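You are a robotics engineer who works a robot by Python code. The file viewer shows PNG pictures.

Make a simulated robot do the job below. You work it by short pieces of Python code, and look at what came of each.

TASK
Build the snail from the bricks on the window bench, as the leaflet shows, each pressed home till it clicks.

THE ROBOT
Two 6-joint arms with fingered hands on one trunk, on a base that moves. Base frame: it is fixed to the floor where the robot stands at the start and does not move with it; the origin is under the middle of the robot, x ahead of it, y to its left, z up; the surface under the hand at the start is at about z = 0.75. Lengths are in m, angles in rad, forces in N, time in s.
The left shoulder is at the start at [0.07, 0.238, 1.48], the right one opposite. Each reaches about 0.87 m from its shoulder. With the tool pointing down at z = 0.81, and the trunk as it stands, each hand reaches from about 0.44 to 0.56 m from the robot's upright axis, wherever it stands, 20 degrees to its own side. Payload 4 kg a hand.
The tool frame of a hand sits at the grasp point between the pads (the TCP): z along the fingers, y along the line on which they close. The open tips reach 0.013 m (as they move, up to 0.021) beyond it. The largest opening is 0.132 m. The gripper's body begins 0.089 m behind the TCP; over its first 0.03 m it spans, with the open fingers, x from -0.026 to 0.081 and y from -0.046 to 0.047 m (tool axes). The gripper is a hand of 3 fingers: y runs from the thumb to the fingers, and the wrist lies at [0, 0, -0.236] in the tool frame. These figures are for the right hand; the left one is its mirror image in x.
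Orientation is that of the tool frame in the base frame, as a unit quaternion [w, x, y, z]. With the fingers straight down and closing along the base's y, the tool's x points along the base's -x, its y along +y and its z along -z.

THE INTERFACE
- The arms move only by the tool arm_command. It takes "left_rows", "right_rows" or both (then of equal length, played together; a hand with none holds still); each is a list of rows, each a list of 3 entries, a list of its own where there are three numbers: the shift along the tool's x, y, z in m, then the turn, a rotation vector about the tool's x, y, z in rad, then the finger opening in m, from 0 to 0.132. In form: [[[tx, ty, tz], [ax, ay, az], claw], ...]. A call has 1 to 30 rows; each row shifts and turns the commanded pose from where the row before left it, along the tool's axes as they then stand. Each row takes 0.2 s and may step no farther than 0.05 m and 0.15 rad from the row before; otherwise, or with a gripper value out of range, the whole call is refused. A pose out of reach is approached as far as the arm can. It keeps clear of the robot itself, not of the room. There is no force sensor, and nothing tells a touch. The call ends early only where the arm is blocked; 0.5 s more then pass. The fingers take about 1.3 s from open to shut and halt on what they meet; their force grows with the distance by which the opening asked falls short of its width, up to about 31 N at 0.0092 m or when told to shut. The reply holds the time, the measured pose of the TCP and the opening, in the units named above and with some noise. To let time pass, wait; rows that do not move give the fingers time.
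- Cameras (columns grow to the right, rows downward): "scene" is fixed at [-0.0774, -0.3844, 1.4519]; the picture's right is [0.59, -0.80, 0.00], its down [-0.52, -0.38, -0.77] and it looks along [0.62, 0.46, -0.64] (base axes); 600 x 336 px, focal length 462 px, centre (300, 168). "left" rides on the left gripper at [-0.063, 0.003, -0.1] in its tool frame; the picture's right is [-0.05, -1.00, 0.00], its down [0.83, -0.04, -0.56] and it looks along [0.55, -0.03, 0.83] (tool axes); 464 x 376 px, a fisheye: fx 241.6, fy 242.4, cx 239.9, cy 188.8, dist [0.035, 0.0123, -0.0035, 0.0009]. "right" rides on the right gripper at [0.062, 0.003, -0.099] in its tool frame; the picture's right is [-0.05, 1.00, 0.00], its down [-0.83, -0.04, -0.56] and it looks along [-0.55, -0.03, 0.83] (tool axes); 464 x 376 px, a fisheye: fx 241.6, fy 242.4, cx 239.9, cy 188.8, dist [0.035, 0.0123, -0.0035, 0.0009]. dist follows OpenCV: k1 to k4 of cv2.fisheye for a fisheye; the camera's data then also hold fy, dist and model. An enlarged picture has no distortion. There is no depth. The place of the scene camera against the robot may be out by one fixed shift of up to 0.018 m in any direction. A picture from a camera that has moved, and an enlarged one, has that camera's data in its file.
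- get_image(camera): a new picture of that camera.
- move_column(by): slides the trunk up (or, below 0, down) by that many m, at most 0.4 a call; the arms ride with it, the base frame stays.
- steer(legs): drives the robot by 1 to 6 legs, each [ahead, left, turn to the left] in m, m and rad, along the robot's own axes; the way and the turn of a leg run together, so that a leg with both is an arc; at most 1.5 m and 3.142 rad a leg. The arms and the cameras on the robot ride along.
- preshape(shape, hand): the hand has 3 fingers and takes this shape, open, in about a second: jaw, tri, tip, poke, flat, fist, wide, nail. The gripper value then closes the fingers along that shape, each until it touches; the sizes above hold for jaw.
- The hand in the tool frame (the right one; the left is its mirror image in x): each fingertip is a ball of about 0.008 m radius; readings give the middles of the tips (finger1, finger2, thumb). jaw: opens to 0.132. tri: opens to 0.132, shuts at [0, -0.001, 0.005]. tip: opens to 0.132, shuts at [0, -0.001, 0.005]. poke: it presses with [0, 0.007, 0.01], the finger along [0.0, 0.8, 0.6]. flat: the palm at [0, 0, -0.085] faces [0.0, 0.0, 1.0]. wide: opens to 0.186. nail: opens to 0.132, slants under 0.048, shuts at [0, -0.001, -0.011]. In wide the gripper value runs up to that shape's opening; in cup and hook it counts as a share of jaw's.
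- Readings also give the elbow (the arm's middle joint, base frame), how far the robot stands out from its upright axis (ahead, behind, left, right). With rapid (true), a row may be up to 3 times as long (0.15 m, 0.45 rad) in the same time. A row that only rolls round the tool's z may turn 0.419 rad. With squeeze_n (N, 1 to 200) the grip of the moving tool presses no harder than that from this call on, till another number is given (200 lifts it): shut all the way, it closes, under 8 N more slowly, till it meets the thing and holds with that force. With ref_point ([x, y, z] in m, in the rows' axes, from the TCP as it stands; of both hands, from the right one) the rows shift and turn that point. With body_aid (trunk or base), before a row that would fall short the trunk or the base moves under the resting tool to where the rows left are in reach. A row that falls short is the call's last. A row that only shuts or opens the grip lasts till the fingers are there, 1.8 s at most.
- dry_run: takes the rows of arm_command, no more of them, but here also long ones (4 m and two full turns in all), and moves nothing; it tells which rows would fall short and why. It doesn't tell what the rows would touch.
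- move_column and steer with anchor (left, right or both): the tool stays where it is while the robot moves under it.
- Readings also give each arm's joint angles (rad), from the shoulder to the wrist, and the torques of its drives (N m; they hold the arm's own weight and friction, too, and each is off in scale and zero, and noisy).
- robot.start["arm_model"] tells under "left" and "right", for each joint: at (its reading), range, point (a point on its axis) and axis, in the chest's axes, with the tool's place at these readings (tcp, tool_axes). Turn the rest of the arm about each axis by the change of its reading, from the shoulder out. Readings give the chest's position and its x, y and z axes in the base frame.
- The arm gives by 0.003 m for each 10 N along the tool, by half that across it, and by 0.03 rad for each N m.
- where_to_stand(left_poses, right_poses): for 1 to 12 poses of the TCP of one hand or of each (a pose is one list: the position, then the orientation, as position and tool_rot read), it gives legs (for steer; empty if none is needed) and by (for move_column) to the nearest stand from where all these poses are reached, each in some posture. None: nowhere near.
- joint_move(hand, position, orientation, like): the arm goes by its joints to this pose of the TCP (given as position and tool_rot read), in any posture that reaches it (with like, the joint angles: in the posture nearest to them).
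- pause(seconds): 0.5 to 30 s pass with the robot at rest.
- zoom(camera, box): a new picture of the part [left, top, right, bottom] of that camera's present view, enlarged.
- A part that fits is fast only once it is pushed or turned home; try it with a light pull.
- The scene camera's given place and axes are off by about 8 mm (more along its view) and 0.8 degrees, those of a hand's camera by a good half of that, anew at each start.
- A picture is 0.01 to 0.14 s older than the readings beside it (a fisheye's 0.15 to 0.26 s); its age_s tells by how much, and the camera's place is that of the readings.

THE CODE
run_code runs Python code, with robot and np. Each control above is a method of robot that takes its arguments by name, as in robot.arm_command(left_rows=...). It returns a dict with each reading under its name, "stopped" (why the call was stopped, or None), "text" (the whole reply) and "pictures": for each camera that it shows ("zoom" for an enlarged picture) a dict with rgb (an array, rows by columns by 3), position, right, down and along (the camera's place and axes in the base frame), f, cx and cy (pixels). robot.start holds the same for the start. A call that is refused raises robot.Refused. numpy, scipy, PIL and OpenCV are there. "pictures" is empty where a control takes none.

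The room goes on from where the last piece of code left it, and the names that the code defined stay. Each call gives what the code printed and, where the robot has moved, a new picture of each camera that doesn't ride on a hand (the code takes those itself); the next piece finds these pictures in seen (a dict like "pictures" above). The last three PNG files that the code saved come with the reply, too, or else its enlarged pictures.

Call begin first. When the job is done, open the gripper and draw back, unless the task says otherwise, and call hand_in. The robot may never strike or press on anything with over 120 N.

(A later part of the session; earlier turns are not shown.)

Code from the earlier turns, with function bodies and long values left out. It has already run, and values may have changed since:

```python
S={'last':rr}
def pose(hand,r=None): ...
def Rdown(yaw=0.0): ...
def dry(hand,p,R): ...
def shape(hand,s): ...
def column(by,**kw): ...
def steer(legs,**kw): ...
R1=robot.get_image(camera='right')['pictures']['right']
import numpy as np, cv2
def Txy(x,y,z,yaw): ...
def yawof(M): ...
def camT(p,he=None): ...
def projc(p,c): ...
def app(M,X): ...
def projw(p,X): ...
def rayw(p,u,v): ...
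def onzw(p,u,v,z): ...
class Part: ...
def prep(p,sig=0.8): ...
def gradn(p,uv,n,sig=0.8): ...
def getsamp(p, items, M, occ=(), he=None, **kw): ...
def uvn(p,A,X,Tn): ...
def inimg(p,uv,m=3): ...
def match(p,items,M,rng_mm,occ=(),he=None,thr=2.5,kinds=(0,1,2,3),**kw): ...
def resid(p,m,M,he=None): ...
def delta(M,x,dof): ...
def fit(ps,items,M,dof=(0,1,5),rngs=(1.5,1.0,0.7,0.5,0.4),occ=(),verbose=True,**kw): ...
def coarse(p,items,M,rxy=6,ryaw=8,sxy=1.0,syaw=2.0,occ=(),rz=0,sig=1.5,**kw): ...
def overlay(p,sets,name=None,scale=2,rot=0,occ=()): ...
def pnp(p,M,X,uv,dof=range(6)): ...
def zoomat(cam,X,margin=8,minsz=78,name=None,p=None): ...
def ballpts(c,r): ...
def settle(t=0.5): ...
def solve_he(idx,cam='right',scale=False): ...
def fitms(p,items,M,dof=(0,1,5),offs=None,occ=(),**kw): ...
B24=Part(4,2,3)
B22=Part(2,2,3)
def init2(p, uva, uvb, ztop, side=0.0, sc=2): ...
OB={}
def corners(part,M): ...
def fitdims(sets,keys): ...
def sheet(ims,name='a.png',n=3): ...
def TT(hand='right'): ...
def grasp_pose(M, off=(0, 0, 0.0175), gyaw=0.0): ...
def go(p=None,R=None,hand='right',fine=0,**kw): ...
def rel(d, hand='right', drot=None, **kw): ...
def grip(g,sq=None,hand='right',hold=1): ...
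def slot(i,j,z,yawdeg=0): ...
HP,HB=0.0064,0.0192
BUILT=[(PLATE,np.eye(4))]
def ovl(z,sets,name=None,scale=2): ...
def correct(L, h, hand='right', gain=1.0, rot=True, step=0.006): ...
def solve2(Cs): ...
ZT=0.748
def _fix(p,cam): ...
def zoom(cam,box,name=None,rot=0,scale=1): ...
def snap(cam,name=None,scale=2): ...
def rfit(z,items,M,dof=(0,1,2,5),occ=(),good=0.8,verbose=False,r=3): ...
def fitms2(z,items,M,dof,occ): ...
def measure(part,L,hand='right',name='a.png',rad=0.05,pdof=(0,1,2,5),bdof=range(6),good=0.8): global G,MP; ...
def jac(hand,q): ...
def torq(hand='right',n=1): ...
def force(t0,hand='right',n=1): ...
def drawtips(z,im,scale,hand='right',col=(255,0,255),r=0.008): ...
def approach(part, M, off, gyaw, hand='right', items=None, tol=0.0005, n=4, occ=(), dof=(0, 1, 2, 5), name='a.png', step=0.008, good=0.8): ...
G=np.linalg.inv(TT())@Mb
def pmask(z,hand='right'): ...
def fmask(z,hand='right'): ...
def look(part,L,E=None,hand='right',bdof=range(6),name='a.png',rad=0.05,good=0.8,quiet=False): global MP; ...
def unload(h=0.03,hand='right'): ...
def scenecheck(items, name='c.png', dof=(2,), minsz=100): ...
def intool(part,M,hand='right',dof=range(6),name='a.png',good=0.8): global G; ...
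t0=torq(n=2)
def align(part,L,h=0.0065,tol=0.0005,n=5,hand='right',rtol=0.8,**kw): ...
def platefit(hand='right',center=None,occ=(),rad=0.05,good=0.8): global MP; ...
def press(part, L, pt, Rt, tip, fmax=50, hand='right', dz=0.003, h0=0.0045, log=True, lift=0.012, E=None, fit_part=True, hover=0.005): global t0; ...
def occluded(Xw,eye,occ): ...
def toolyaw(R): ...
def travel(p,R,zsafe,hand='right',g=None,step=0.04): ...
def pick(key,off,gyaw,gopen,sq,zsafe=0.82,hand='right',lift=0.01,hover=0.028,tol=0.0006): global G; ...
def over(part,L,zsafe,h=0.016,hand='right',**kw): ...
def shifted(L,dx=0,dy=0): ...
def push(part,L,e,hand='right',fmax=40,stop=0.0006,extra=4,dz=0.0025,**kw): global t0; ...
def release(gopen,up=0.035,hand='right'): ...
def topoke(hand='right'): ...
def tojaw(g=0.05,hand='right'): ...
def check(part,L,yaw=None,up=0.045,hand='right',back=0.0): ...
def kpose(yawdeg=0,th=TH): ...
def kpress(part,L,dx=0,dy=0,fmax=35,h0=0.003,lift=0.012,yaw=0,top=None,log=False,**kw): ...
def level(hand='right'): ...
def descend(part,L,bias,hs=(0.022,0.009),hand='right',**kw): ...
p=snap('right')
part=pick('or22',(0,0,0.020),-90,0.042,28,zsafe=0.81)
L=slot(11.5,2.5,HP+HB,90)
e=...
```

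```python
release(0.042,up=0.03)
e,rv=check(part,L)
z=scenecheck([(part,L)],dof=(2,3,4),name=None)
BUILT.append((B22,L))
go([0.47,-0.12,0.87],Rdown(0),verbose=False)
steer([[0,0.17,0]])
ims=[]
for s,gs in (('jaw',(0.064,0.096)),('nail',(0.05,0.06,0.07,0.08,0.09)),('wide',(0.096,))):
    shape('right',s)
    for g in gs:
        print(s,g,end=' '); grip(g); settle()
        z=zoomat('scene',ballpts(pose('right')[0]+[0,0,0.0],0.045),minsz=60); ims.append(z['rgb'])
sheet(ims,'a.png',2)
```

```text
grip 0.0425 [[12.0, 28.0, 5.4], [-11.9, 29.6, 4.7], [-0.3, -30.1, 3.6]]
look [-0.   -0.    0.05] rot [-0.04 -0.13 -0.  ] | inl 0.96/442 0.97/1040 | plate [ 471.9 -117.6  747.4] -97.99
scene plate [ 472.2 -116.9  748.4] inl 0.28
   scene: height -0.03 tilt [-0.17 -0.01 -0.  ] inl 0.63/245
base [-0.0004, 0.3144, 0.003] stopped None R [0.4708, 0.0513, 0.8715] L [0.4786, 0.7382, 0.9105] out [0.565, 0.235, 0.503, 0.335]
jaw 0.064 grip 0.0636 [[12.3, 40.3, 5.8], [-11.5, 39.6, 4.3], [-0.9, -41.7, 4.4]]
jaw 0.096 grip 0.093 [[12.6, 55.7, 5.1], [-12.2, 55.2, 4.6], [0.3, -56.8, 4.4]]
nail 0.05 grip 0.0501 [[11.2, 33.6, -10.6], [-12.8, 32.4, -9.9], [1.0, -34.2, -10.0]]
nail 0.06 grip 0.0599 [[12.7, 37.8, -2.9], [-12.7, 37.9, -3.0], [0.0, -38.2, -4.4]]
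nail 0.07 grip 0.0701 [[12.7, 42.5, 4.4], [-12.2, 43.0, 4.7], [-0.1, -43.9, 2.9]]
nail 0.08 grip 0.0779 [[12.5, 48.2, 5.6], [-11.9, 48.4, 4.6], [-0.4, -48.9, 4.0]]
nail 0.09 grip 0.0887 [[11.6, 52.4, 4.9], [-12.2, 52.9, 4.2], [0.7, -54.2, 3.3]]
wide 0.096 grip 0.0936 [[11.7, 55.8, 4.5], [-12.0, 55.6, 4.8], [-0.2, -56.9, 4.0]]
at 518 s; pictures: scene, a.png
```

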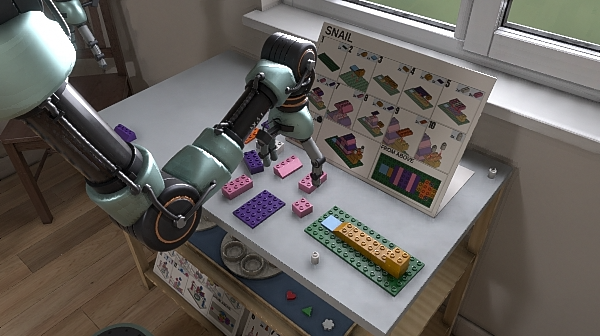

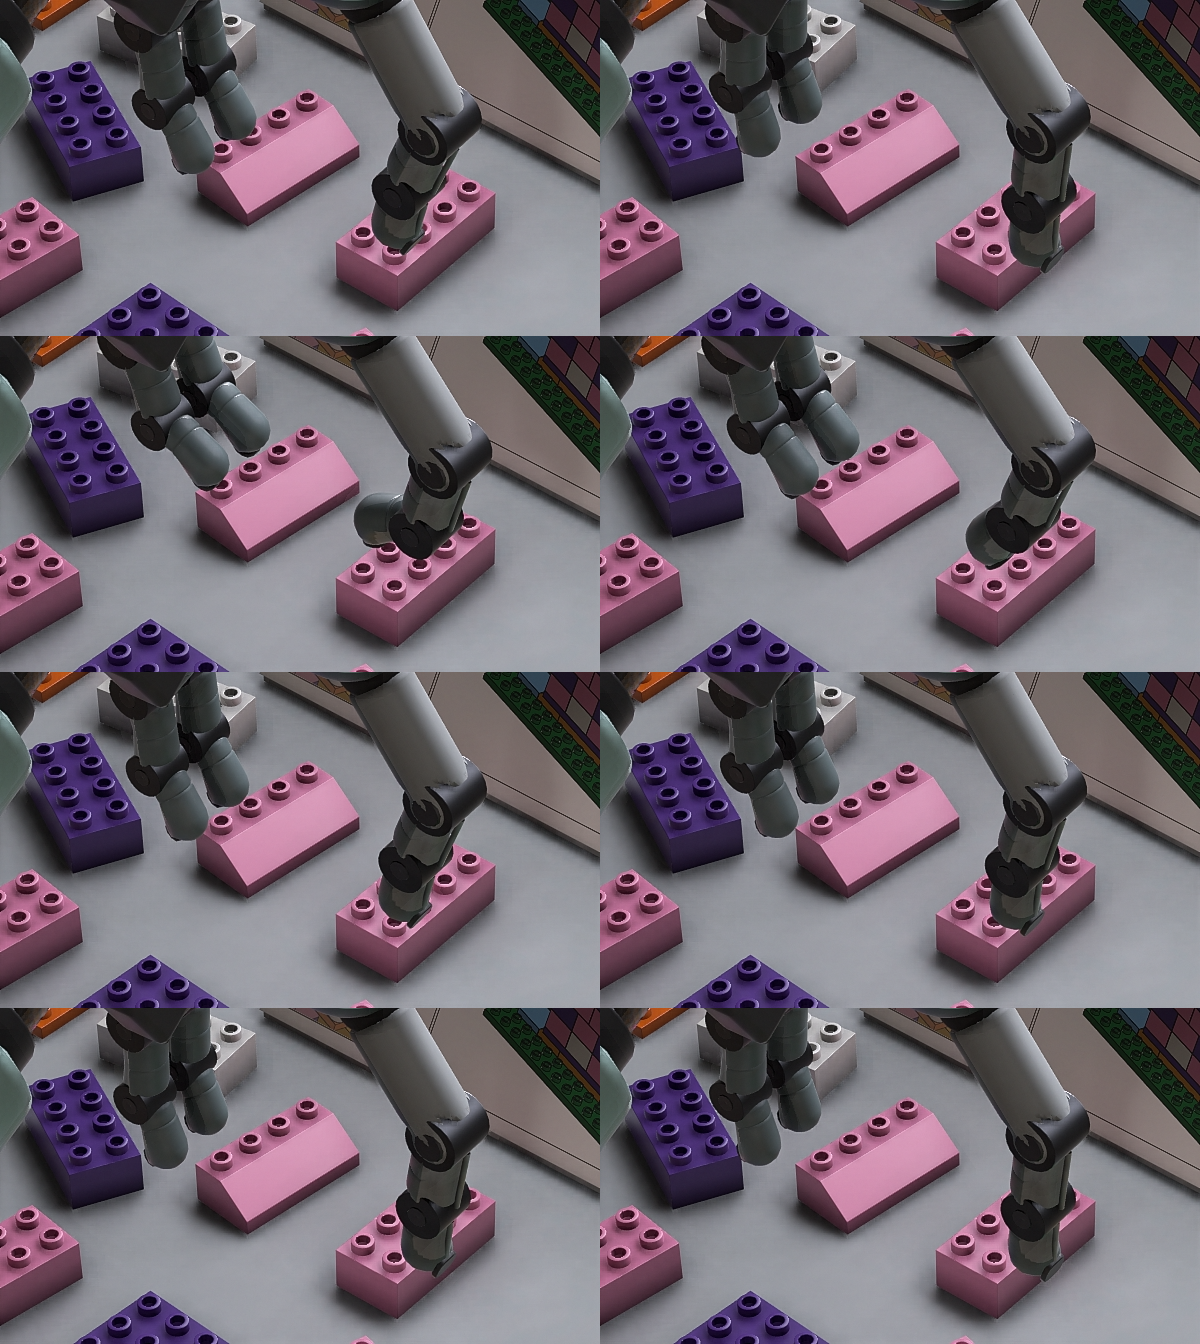

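```python
tojaw(0.071)
part,M=OB['p46']
def touchdown(part,M,off,gyaw,hand='right',z0=0.019,n=7,thr=1.2):
    global t0
    gy=np.radians(gyaw)
    M=approach(part,M,(off[0],off[1],z0+0.015),gy,hand,n=1,tol=0.001); t0=torq(hand,2)
    M=approach(part,M,(off[0],off[1],z0),gy,hand,n=2,tol=0.0007)
    for k in range(n):
        rel([0,0,-0.001],hand); settle(); M=intool(part,M,hand,dof=(0,1,2,5)); F=force(t0,hand,n=2); print('   F',F.round(1))
        if F[2]>thr: break
    return M
gp,gR=grasp_pose(M,(0,0,0.045),0); print(toolyaw(gR))
if abs(toolyaw(gR))>90: gp,gR=grasp_pose(M,(0,0,0.045),np.pi)
travel(gp,gR,0.82)
M=touchdown(part,M,(0,0),0,z0=0.018)
grip(0.0,2); settle(); M=intool(part,M)
rel([0,0,0.005],step=0.003)
for k in range(3):
    settle(1.0); M=intool(part,TT()@G)
p=snap('right','r.png')
```

```text
grip 0.07 [[11.5, 43.2, 4.9], [-11.9, 43.1, 5.1], [0.3, -44.3, 4.7]]
-6.549355572858644
  to go [ -2.9  -3.2 -11.3] [-0.1  0.  -0.2] inl 0.91/961
  to go [ 0.6 -0.8 -0.1] [ 0.2 -0.   0.3] inl 0.89/961
  to go [  0.6  -0.7 -15.1] [ 0.2 -0.   0.3] inl 0.90/961
  to go [-0.5  0.6  1.1] [-0.  -0.2 -0.2] inl 0.90/961
  to go [ 0.3  0.2 -0.1] [0.1 0.5 0.3] inl 0.89/961
in tool [-0.2  0.3 17.1] tilt [-0.5 -0.1] yaw 179.7 world [431.7 114.3 748.7] inl 0.89/961
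   F [ 0.2 -0.3 -0.8]
in tool [-0.2  0.2 16.5] tilt [-0.5 -0.1] yaw 179.7 world [432.3 113.6 748.6] inl 0.89/961
   F [-0.3 -0.1  0.5]
in tool [-0.2  0.3 16.4] tilt [-0.5 -0.1] yaw 179.7 world [432.2 113.5 748.5] inl 0.88/961
   F [-0.2 -0.2  2. ]
grip 0.0588 [[12.1, 38.4, 5.6], [-11.5, 37.0, 4.5], [0.4, -37.8, 3.8]]
in tool [-0.3  0.6 16.7] tilt [-0.3 -0.1] yaw 179.8 world [432.4 114.  748.4] inl 0.91/939
in tool [ 0.4 -0.2 21.1] tilt [-0.2 -0.2] yaw -179.7 world [432.9 113.2 748.2] inl 0.90/899
in tool [ 0.4 -0.3 21.1] tilt [-0.3 -0.2] yaw -179.6 world [432.9 113.  748.2] inl 0.90/901
in tool [ 0.4 -0.3 21.1] tilt [-0.3 -0.2] yaw -179.6 world [432.9 113.  748.2] inl 0.89/901
at 538 s; pictures: scene, a.png, r.png
```

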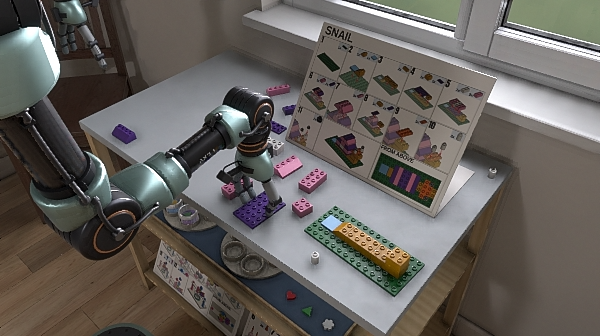

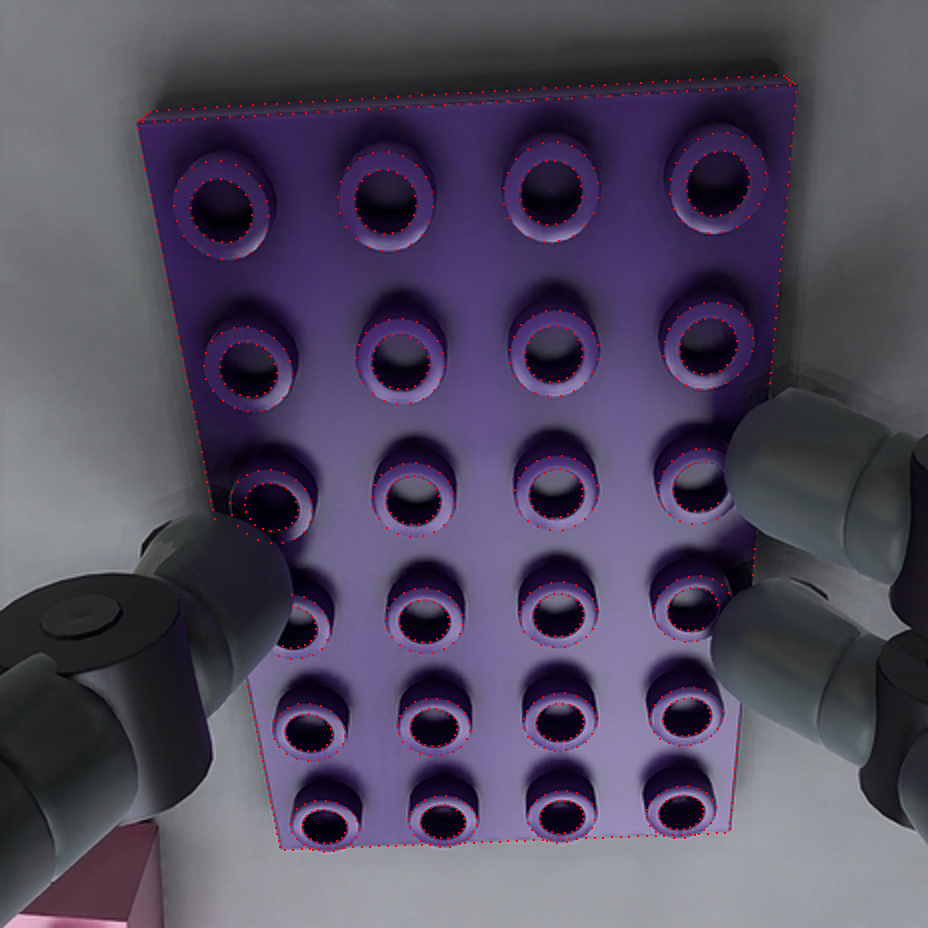

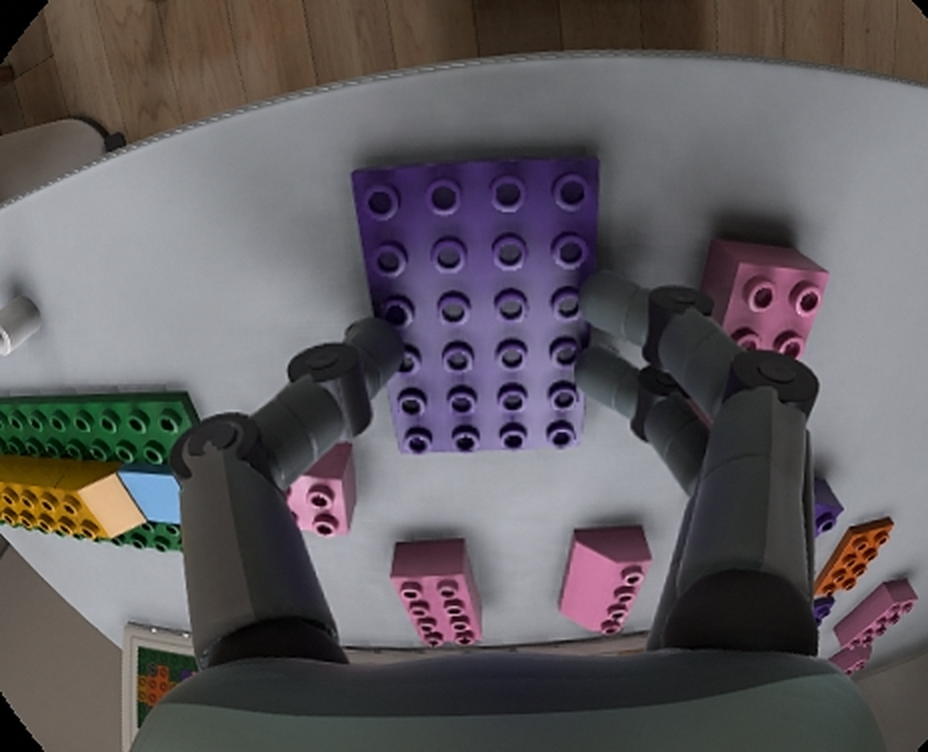

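```python
grip(0.071,5); settle()
z=zoom('right',[140,5,340,205]); 
g=cv2.cvtColor(z['rgb'],cv2.COLOR_RGB2GRAY).astype(float)
z=zoom('right',[190,5,290,105],'b.png',0,2)
print(z['f'],z['cx'],z['cy'])
M=approach(part,M,(0.012,0,0.0172),0,n=2,tol=0.0007)
```

```text
grip 0.0699 [[12.1, 43.4, 5.0], [-12.0, 43.6, 5.8], [0.0, -45.2, 3.9]]
811.2 231.4 754.7
  to go [11.6 -1.8 -3.4] [ 0.2  0.2 -0.4] inl 0.89/961
  to go [ 0.2  0.1 -0.5] [-0.1 -0.2 -0.3] inl 0.91/961
at 541 s; pictures: scene, b.png, a.png
```

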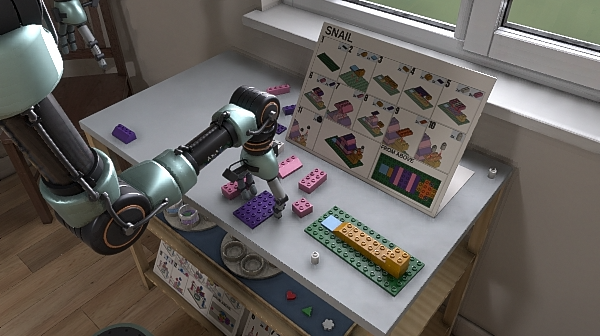

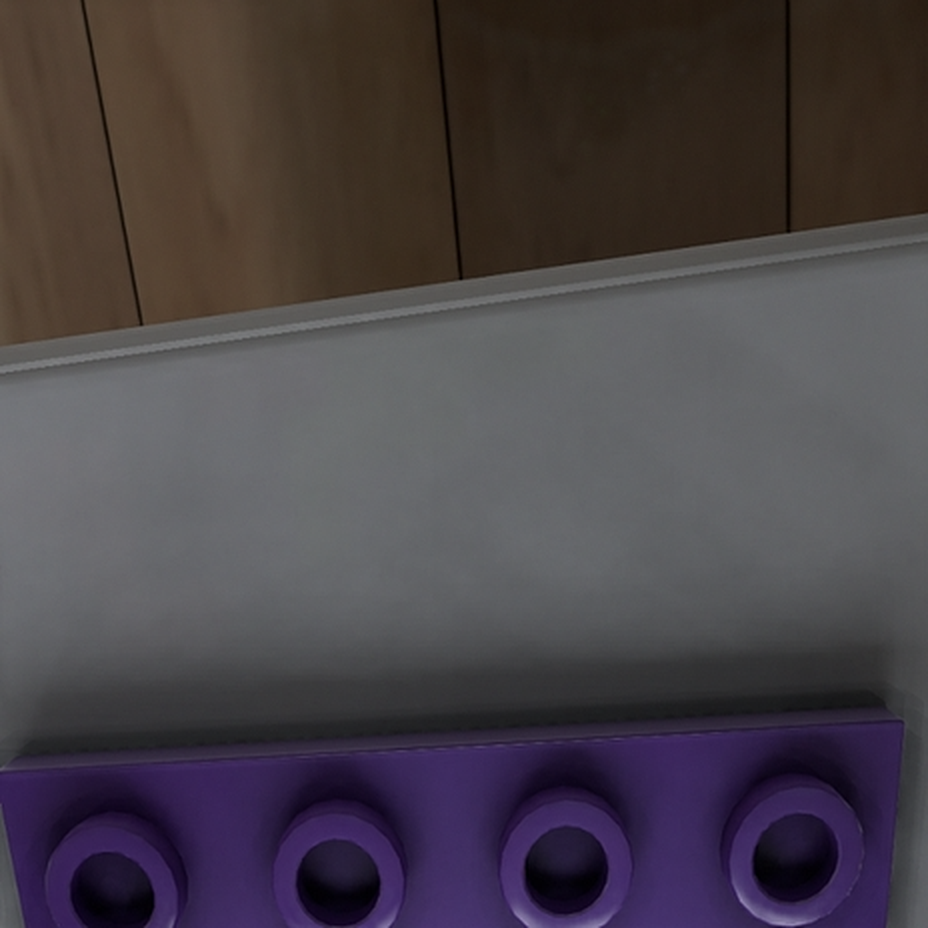

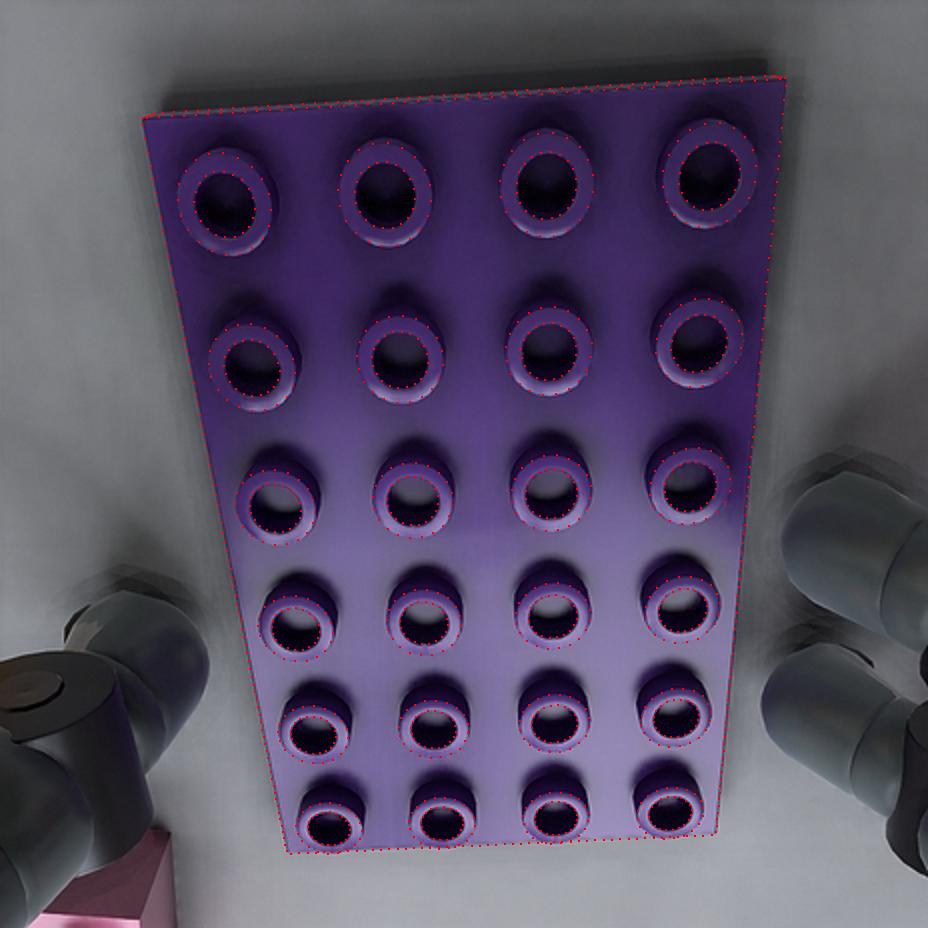

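```python
Ea,Eb=[onzw(z,u/2,v/2,ZT) for u,v in ((0,375),(927,247))]; print(Ea,Eb,[onzw(z,u/2,v/2,ZT) for u,v in ((0,345),(927,213))])
et=(Eb-Ea)/np.linalg.norm(Eb-Ea); en=np.array([et[1],-et[0],0]); print(en,np.degrees(np.arctan2(en[1],en[0])))
print('COM inside',(M[:3,3]-Ea)@en)
print(dry('right',[0.335,0.115,0.76],Rdown(0)).split('\n')[0])
grip(0.0,2); settle(); M=intool(part,M)
rel(-0.03*en,step=0.005,drot=[0,0,np.arctan2(en[1],en[0])-yawof(M)]); settle(); M=intool(part,TT()@G); print('COM inside',(M[:3,3]-Ea)@en)
```

```text
[0.3595 0.0944 0.748 ] [0.3637 0.1542 0.748 ] [array([0.358 , 0.0949, 0.748 ]), array([0.362 , 0.1542, 0.748 ])]
[ 0.9976 -0.0696  0.    ] -3.9918598604939097
COM inside 0.07168689207652564
every row is in reach
grip 0.0563 [[12.3, 36.1, 4.6], [-12.6, 36.2, 4.5], [-0.3, -37.3, 3.7]]
in tool [11.9 -0.3 18.2] tilt [0.  0.1] yaw -179.5 world [431.7 112.9 748.3] inl 0.93/942
in tool [11.1 -0.6 17.7] tilt [-0.2 -0. ] yaw -178.8 world [404.2 114.3 747.7] inl 0.93/942
COM inside 0.04320717340128749
at 545 s; pictures: scene, a.png
```

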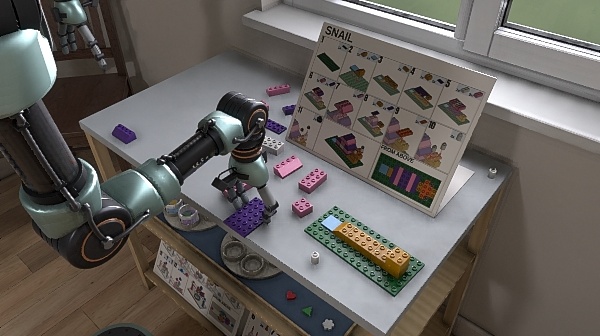

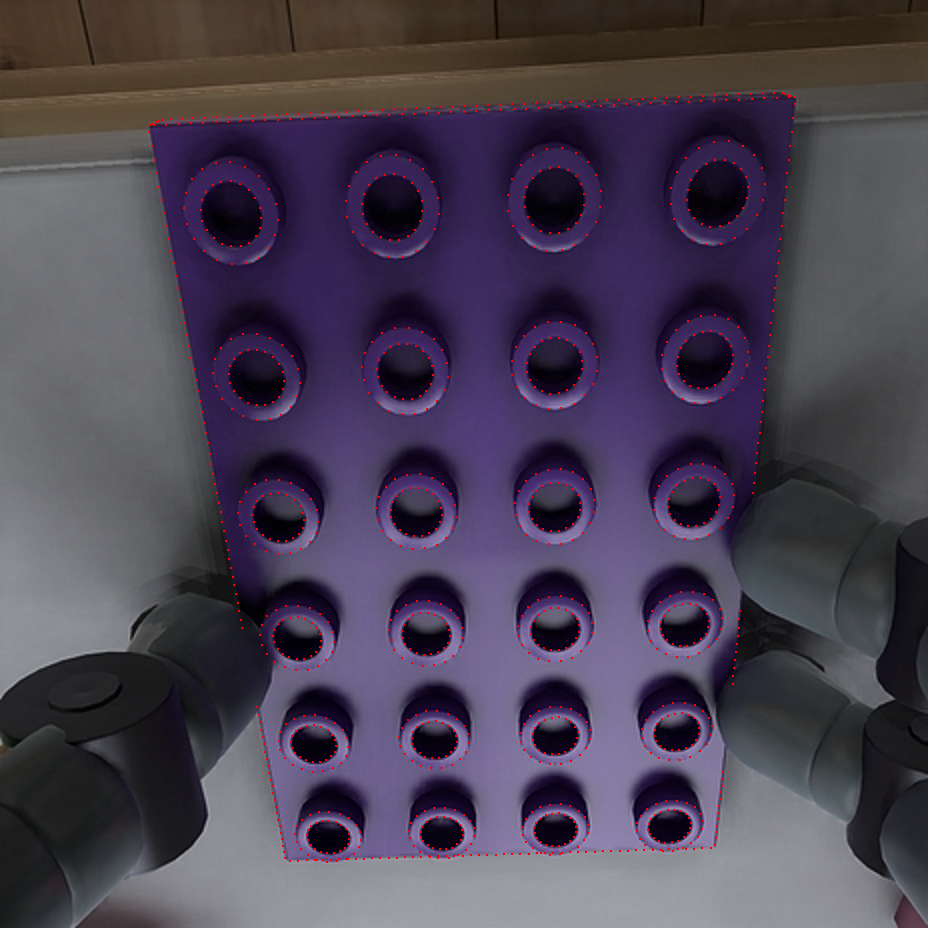

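```python
rel(-0.026*en,step=0.005); settle(); M=intool(part,TT()@G); d=(M[:3,3]-Ea)@en; print('COM inside',d)
rel(-(d-0.009)*en,step=0.003); settle(); M=intool(part,TT()@G); d=(M[:3,3]-Ea)@en; print('COM inside',d)
grip(0.072); settle(); M=intool(part,M); print('COM inside',(M[:3,3]-Ea)@en)
M=Txy(*M[:3,3],yawof(M))
M=approach(part,M,(-0.0295,0,0.021),0,n=2,tol=0.0008)
p=snap('right','r.png')
```

```text
in tool [10.8 -0.6 18. ] tilt [-0.1 -0. ] yaw -178.8 world [376.1 115.7 748.8] inl 0.92/942
COM inside 0.015032884599815312
in tool [10.9 -0.6 18.1] tilt [-0.1 -0. ] yaw -178.8 world [372.  116.2 747.4] inl 0.92/942
COM inside 0.010961813947272286
grip 0.0714 [[11.9, 44.4, 5.1], [-12.8, 44.3, 4.8], [-0.6, -44.6, 4.3]]
in tool [10.9 -0.7 17.5] tilt [-0.1 -0. ] yaw -178.8 world [372.  115.9 747.3] inl 0.90/961
COM inside 0.010963808142396577
  to go [-40.3   2.4   3.5] [-0.1  0.1 -1.2] inl 0.91/961
  to go [ 0.1 -0.1  0.7] [-0.2 -0.2  0.1] inl 0.89/961
at 552 s; pictures: scene, a.png, r.png
```

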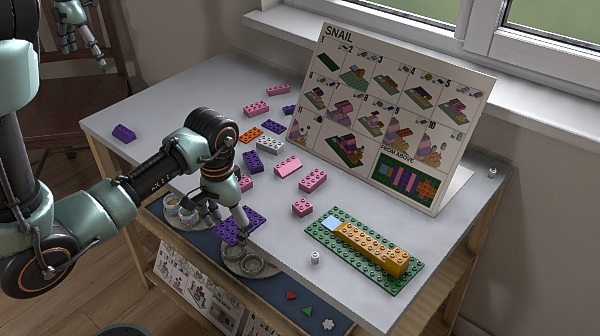

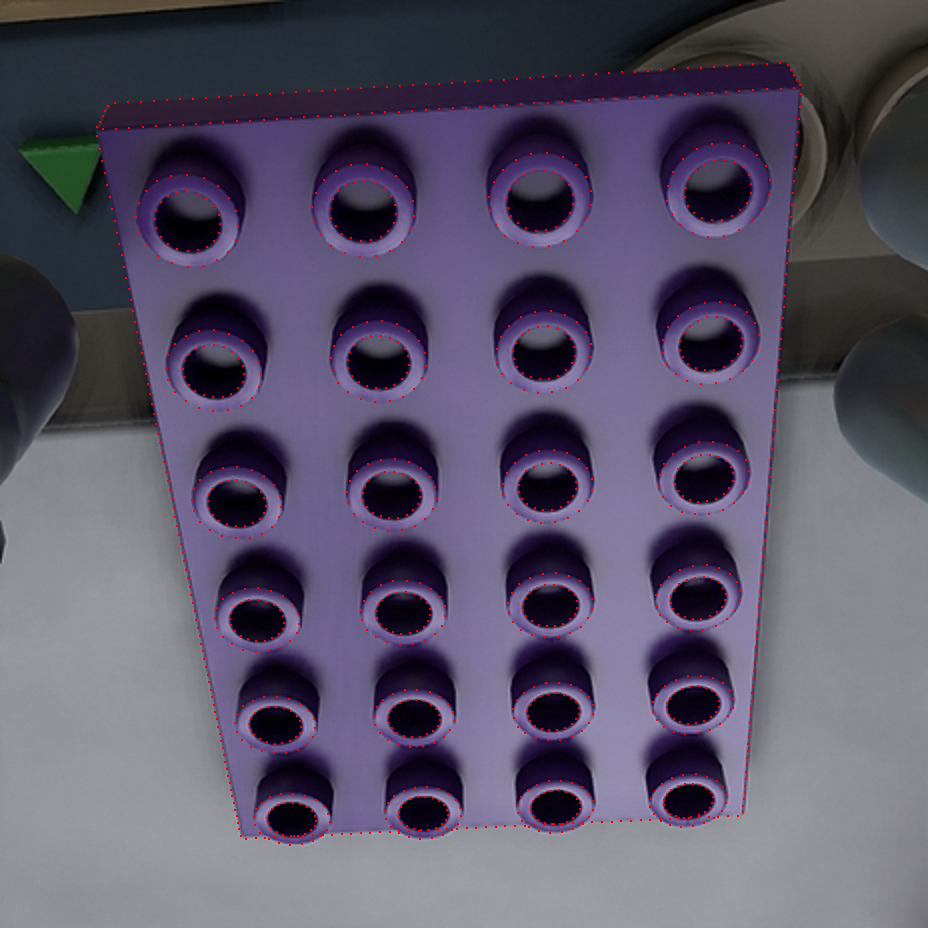

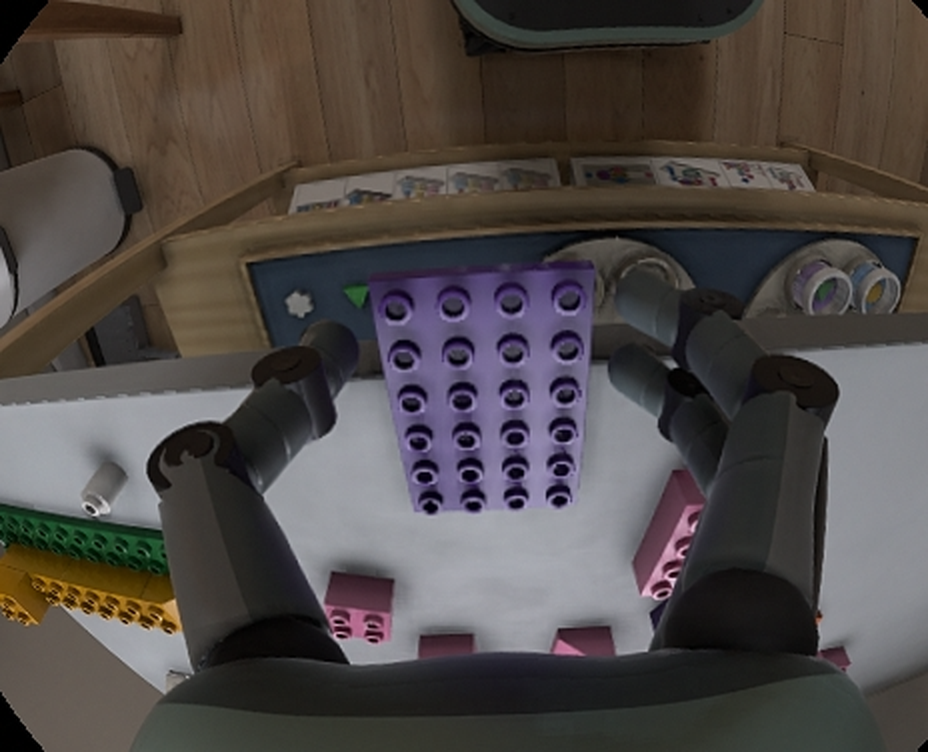

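```python
z=zoomat('right',corners(part,M)); 
t0=torq(n=2)
M=approach(part,M,(-0.0325,0,0.018),0,n=2,tol=0.0005)
for k in range(3):
    rel([0,0,-0.003]); settle(); M=intool(part,M,dof=(0,1,2,5)); F=force(t0); print(F.round(1))
    if F[2]>2: break
if F[2]<=2:
    M=approach(part,M,(-0.0325,0,0.0085),0,n=1,tol=0.0006)
    grip(0.0,12); settle(); M=intool(part,M)
    rel([0,0,0.004],step=0.004); settle(1.0); M=intool(part,TT()@G)
    settle(1.5); M=intool(part,TT()@G)
p=snap('right','r.png')
```

```text
to go [-2.9  0.1 -2.8] [-0.2 -0.2  0.1] inl 0.90/961
  to go [-0.1  0.5  0.5] [ 0.2 -0.   0.1] inl 0.92/961
  to go [ 0.1 -0.3  0.1] [-0.5  0.1  0.1] inl 0.90/961
in tool [-33.4   0.4  15.4] tilt [-0.1  0.5] yaw 179.9 world [372.  115.1 747. ] inl 0.90/961
[0.1 0.5 0.7]
in tool [-33.5   0.2  12.1] tilt [-0.1  0.5] yaw 179.9 world [372.3 115.7 748.3] inl 0.90/961
[-0.1  0.1  0.9]
in tool [-34.1  -0.5   9.4] tilt [-0.1  0.5] yaw 179.9 world [372.3 115.6 747.8] inl 0.91/961
[ 0.2 -0.   1.1]
  to go [ 1.6 -0.6 -0.8] [-0.5  0.1  0.1] inl 0.91/961
  to go [-0.  -0.  -0.2] [ 0.5 -0.1  0.1] inl 0.91/961
grip 0.0583 [[11.9, 38.5, 4.9], [-12.0, 38.4, 4.3], [-0.6, -37.7, 3.8]]
in tool [-32.4   0.4   7.9] tilt [-0.1 -0.1] yaw 180.0 world [371.3 115.8 749.5] inl 0.92/929
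in tool [-32.5   0.2   8. ] tilt [-0.1 -0.2] yaw 180.0 world [371.8 115.  752.8] inl 0.91/928
in tool [-32.5   0.2   8. ] tilt [-0.1 -0.1] yaw -180.0 world [371.7 114.9 753. ] inl 0.91/928
at 564 s; pictures: scene, a.png, r.png
```

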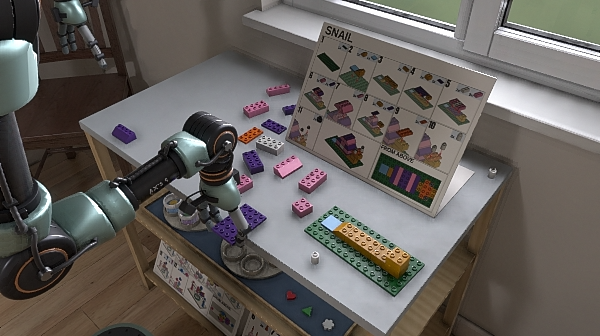

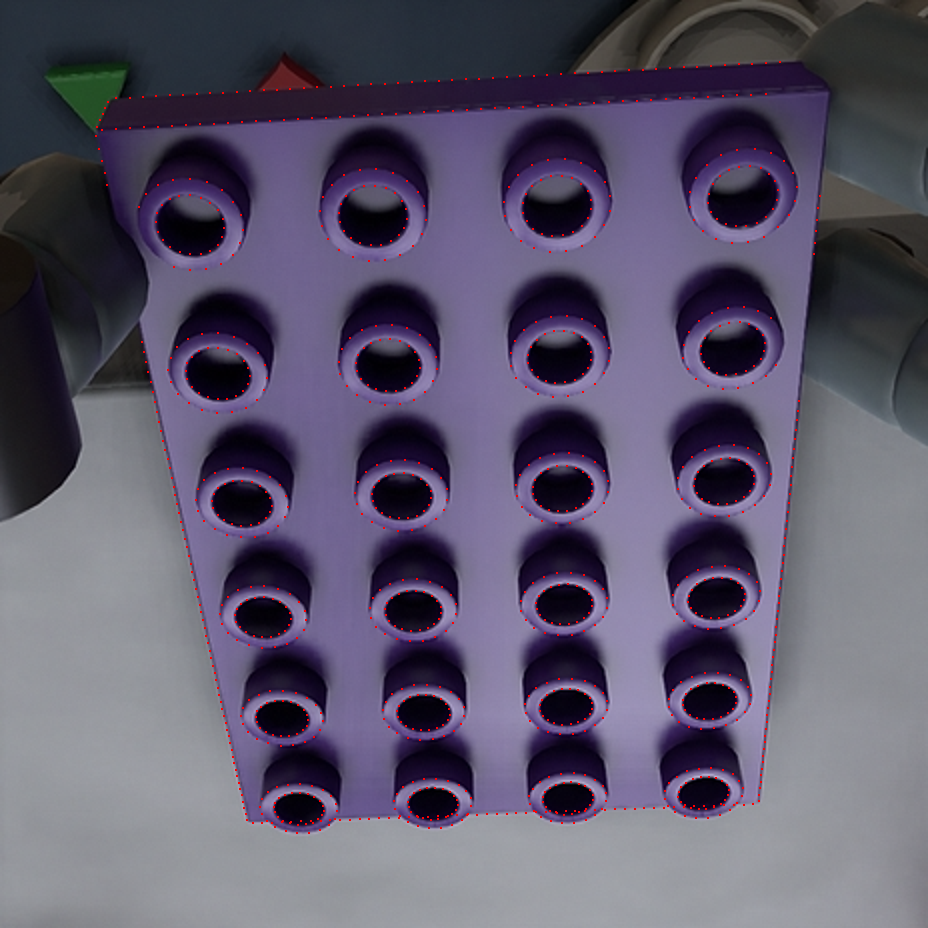

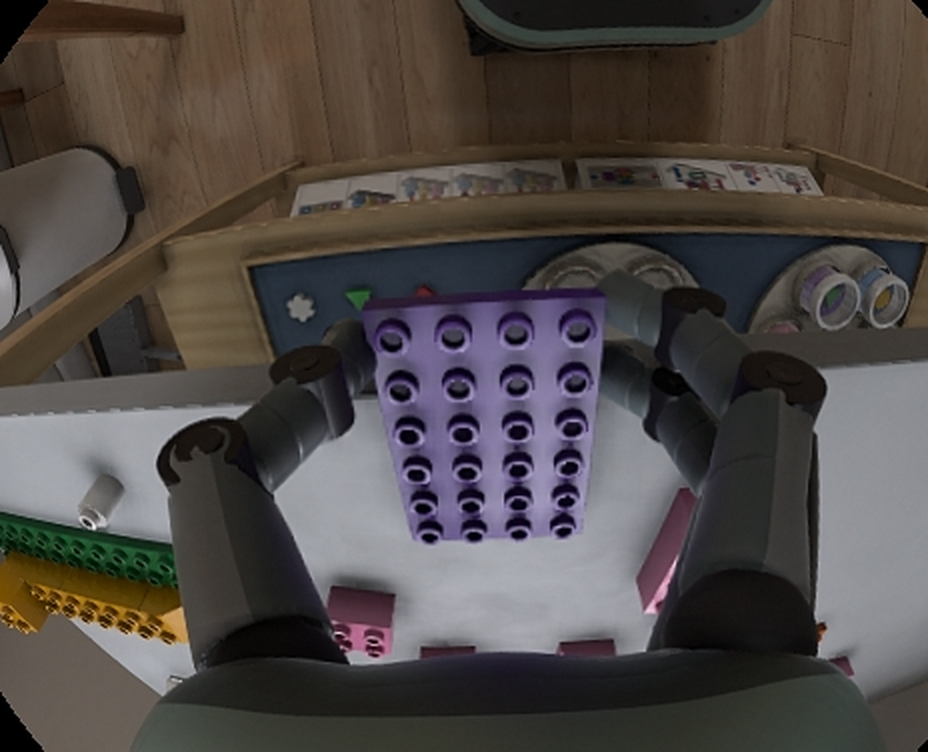

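```python
rel([0,0,0.05],step=0.015); rel([0.07,0,0],step=0.025)
steer([[0,-0.07,0]])
L=slot(6.5,2.5,HP+HB,0)
e,rv=over(part,L,0.815,h=0.016,rad=0.06)
e,rv=align(part,shifted(L,-0.3),h=0.0065,n=5,rtol=0.4,rad=0.06)
```

```text
base [0.0001, 0.2482, -0.002] stopped None R [0.4112, 0.047, 0.8112] L [0.4788, 0.6647, 0.9116] out [0.565, 0.235, 0.502, 0.299]
tool yaw -98.0 [ 0.4763 -0.0854  0.781 ]
err [-0.02 -1.93 15.48] rot [0.35 0.01 0.11] | inl 0.98/1856 0.86/781 | plate [ 471.5 -117.2  747.2] -98.09 | G [-32.5   0.3   8.2]
err [-0.41  0.11  6.51] rot [-0.32 -0.    0.12] | inl 0.97/1856 0.81/892 | plate [ 472.3 -117.2  747.4] -98.11 | G [-32.4   0.3   8.1]
at 575 s; pictures: scene, a.png
```

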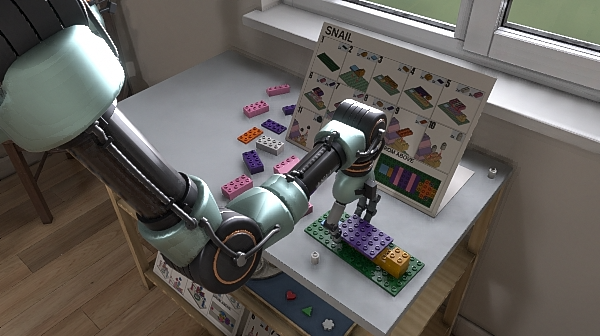

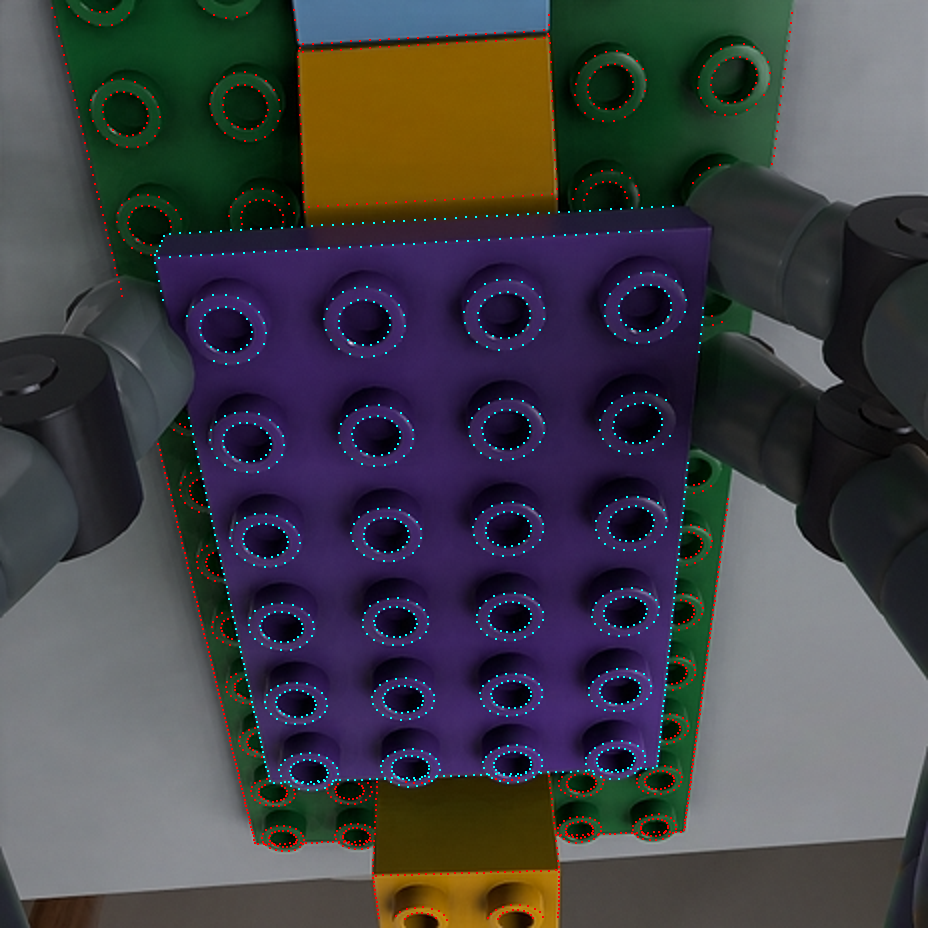

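```python
e,rv=push(part,L,e+[0.0003,0,0],fmax=4,dz=0.0015,rad=0.06)
release(0.074,up=0.04)
e,rv=look(part,L,rad=0.06)
```

```text
err [-0.06 -0.11  3.93] rot [-0.29 -0.12 -0.03] | inl 0.98/1856 0.82/960 | plate [ 472.7 -116.4  748.5] -98.05 | G [-32.4   0.1   7.9]
     F [-0.2 -0.2  0.5]
err [-0.02 -0.1   3.81] rot [-0.36 -0.52 -0.07] | inl 0.97/1856 0.82/983 | plate [ 472.8 -117.3  747.1] -98.03 | G [-32.4   0.    7.4]
     F [-0.4  0.1  2.2]
err [-0.04 -0.1   3.78] rot [-0.37 -0.73 -0.07] | inl 0.97/1844 0.82/967 | plate [ 472.8 -117.2  747.1] -98.04 | G [-32.3  -0.    7. ]
     F [-1.   0.3  5.1]
     unloaded F [-0.1 -1.1  3.7]
grip 0.0733 [[11.8, 45.4, 5.4], [-12.7, 45.7, 4.6], [-0.5, -46.0, 4.1]]
look [-0.12 -0.1   3.93] rot [-0.21 -0.73 -0.06] | inl 0.97/1922 0.89/1180 | plate [ 472.7 -117.1  747.9] -98.07
at 583 s; pictures: scene, a.png
```

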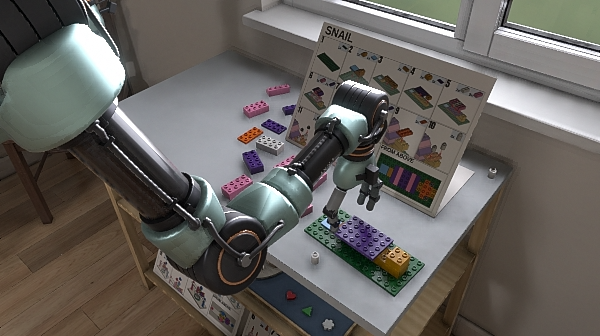

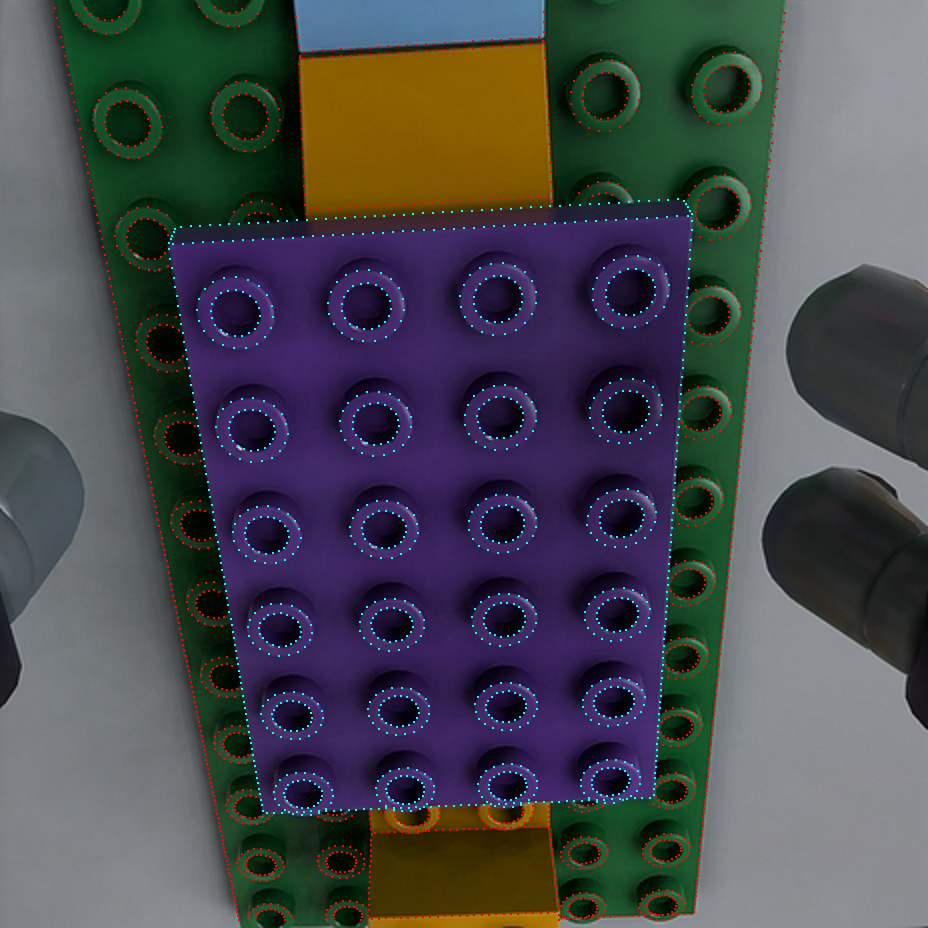

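```python
topoke()
h=kpress(part,L,0,0,fmax=50,h0=0.0035,lift=0.05)
level(); tojaw(0.074)
e,rv=check(part,L)
z=scenecheck([(part,L)],dof=(2,3,4))
```

```text
poke [[11.3, 16.0, -20.3], [-12.4, 15.8, -19.8], [-0.6, 28.8, -16.9]]
press at 0 0 1N:3.8 2N:1.6 8N:1.7 12N:1.6 17N:1.2 22N:1.0 29N:0.8 30N:-2.1 33N:-2.2 40N:-2.5 44N:-2.7 47N:-3.2 51N:-3.4
grip 0.0746 [[12.2, 45.3, 5.0], [-12.3, 44.6, 4.6], [0.6, -46.3, 5.0]]
look [ 0.    0.   -0.05] rot [ 0.1  -0.19 -0.  ] | inl 0.96/1922 0.90/823 | plate [ 471.3 -116.4  747.8] -98.03
scene plate [ 471.6 -115.8  747.8] inl 0.57
   scene: height 0.08 tilt [-0.17  0.03 -0.  ] inl 0.55/1011
at 610 s; pictures: scene, a.png, c.png
```

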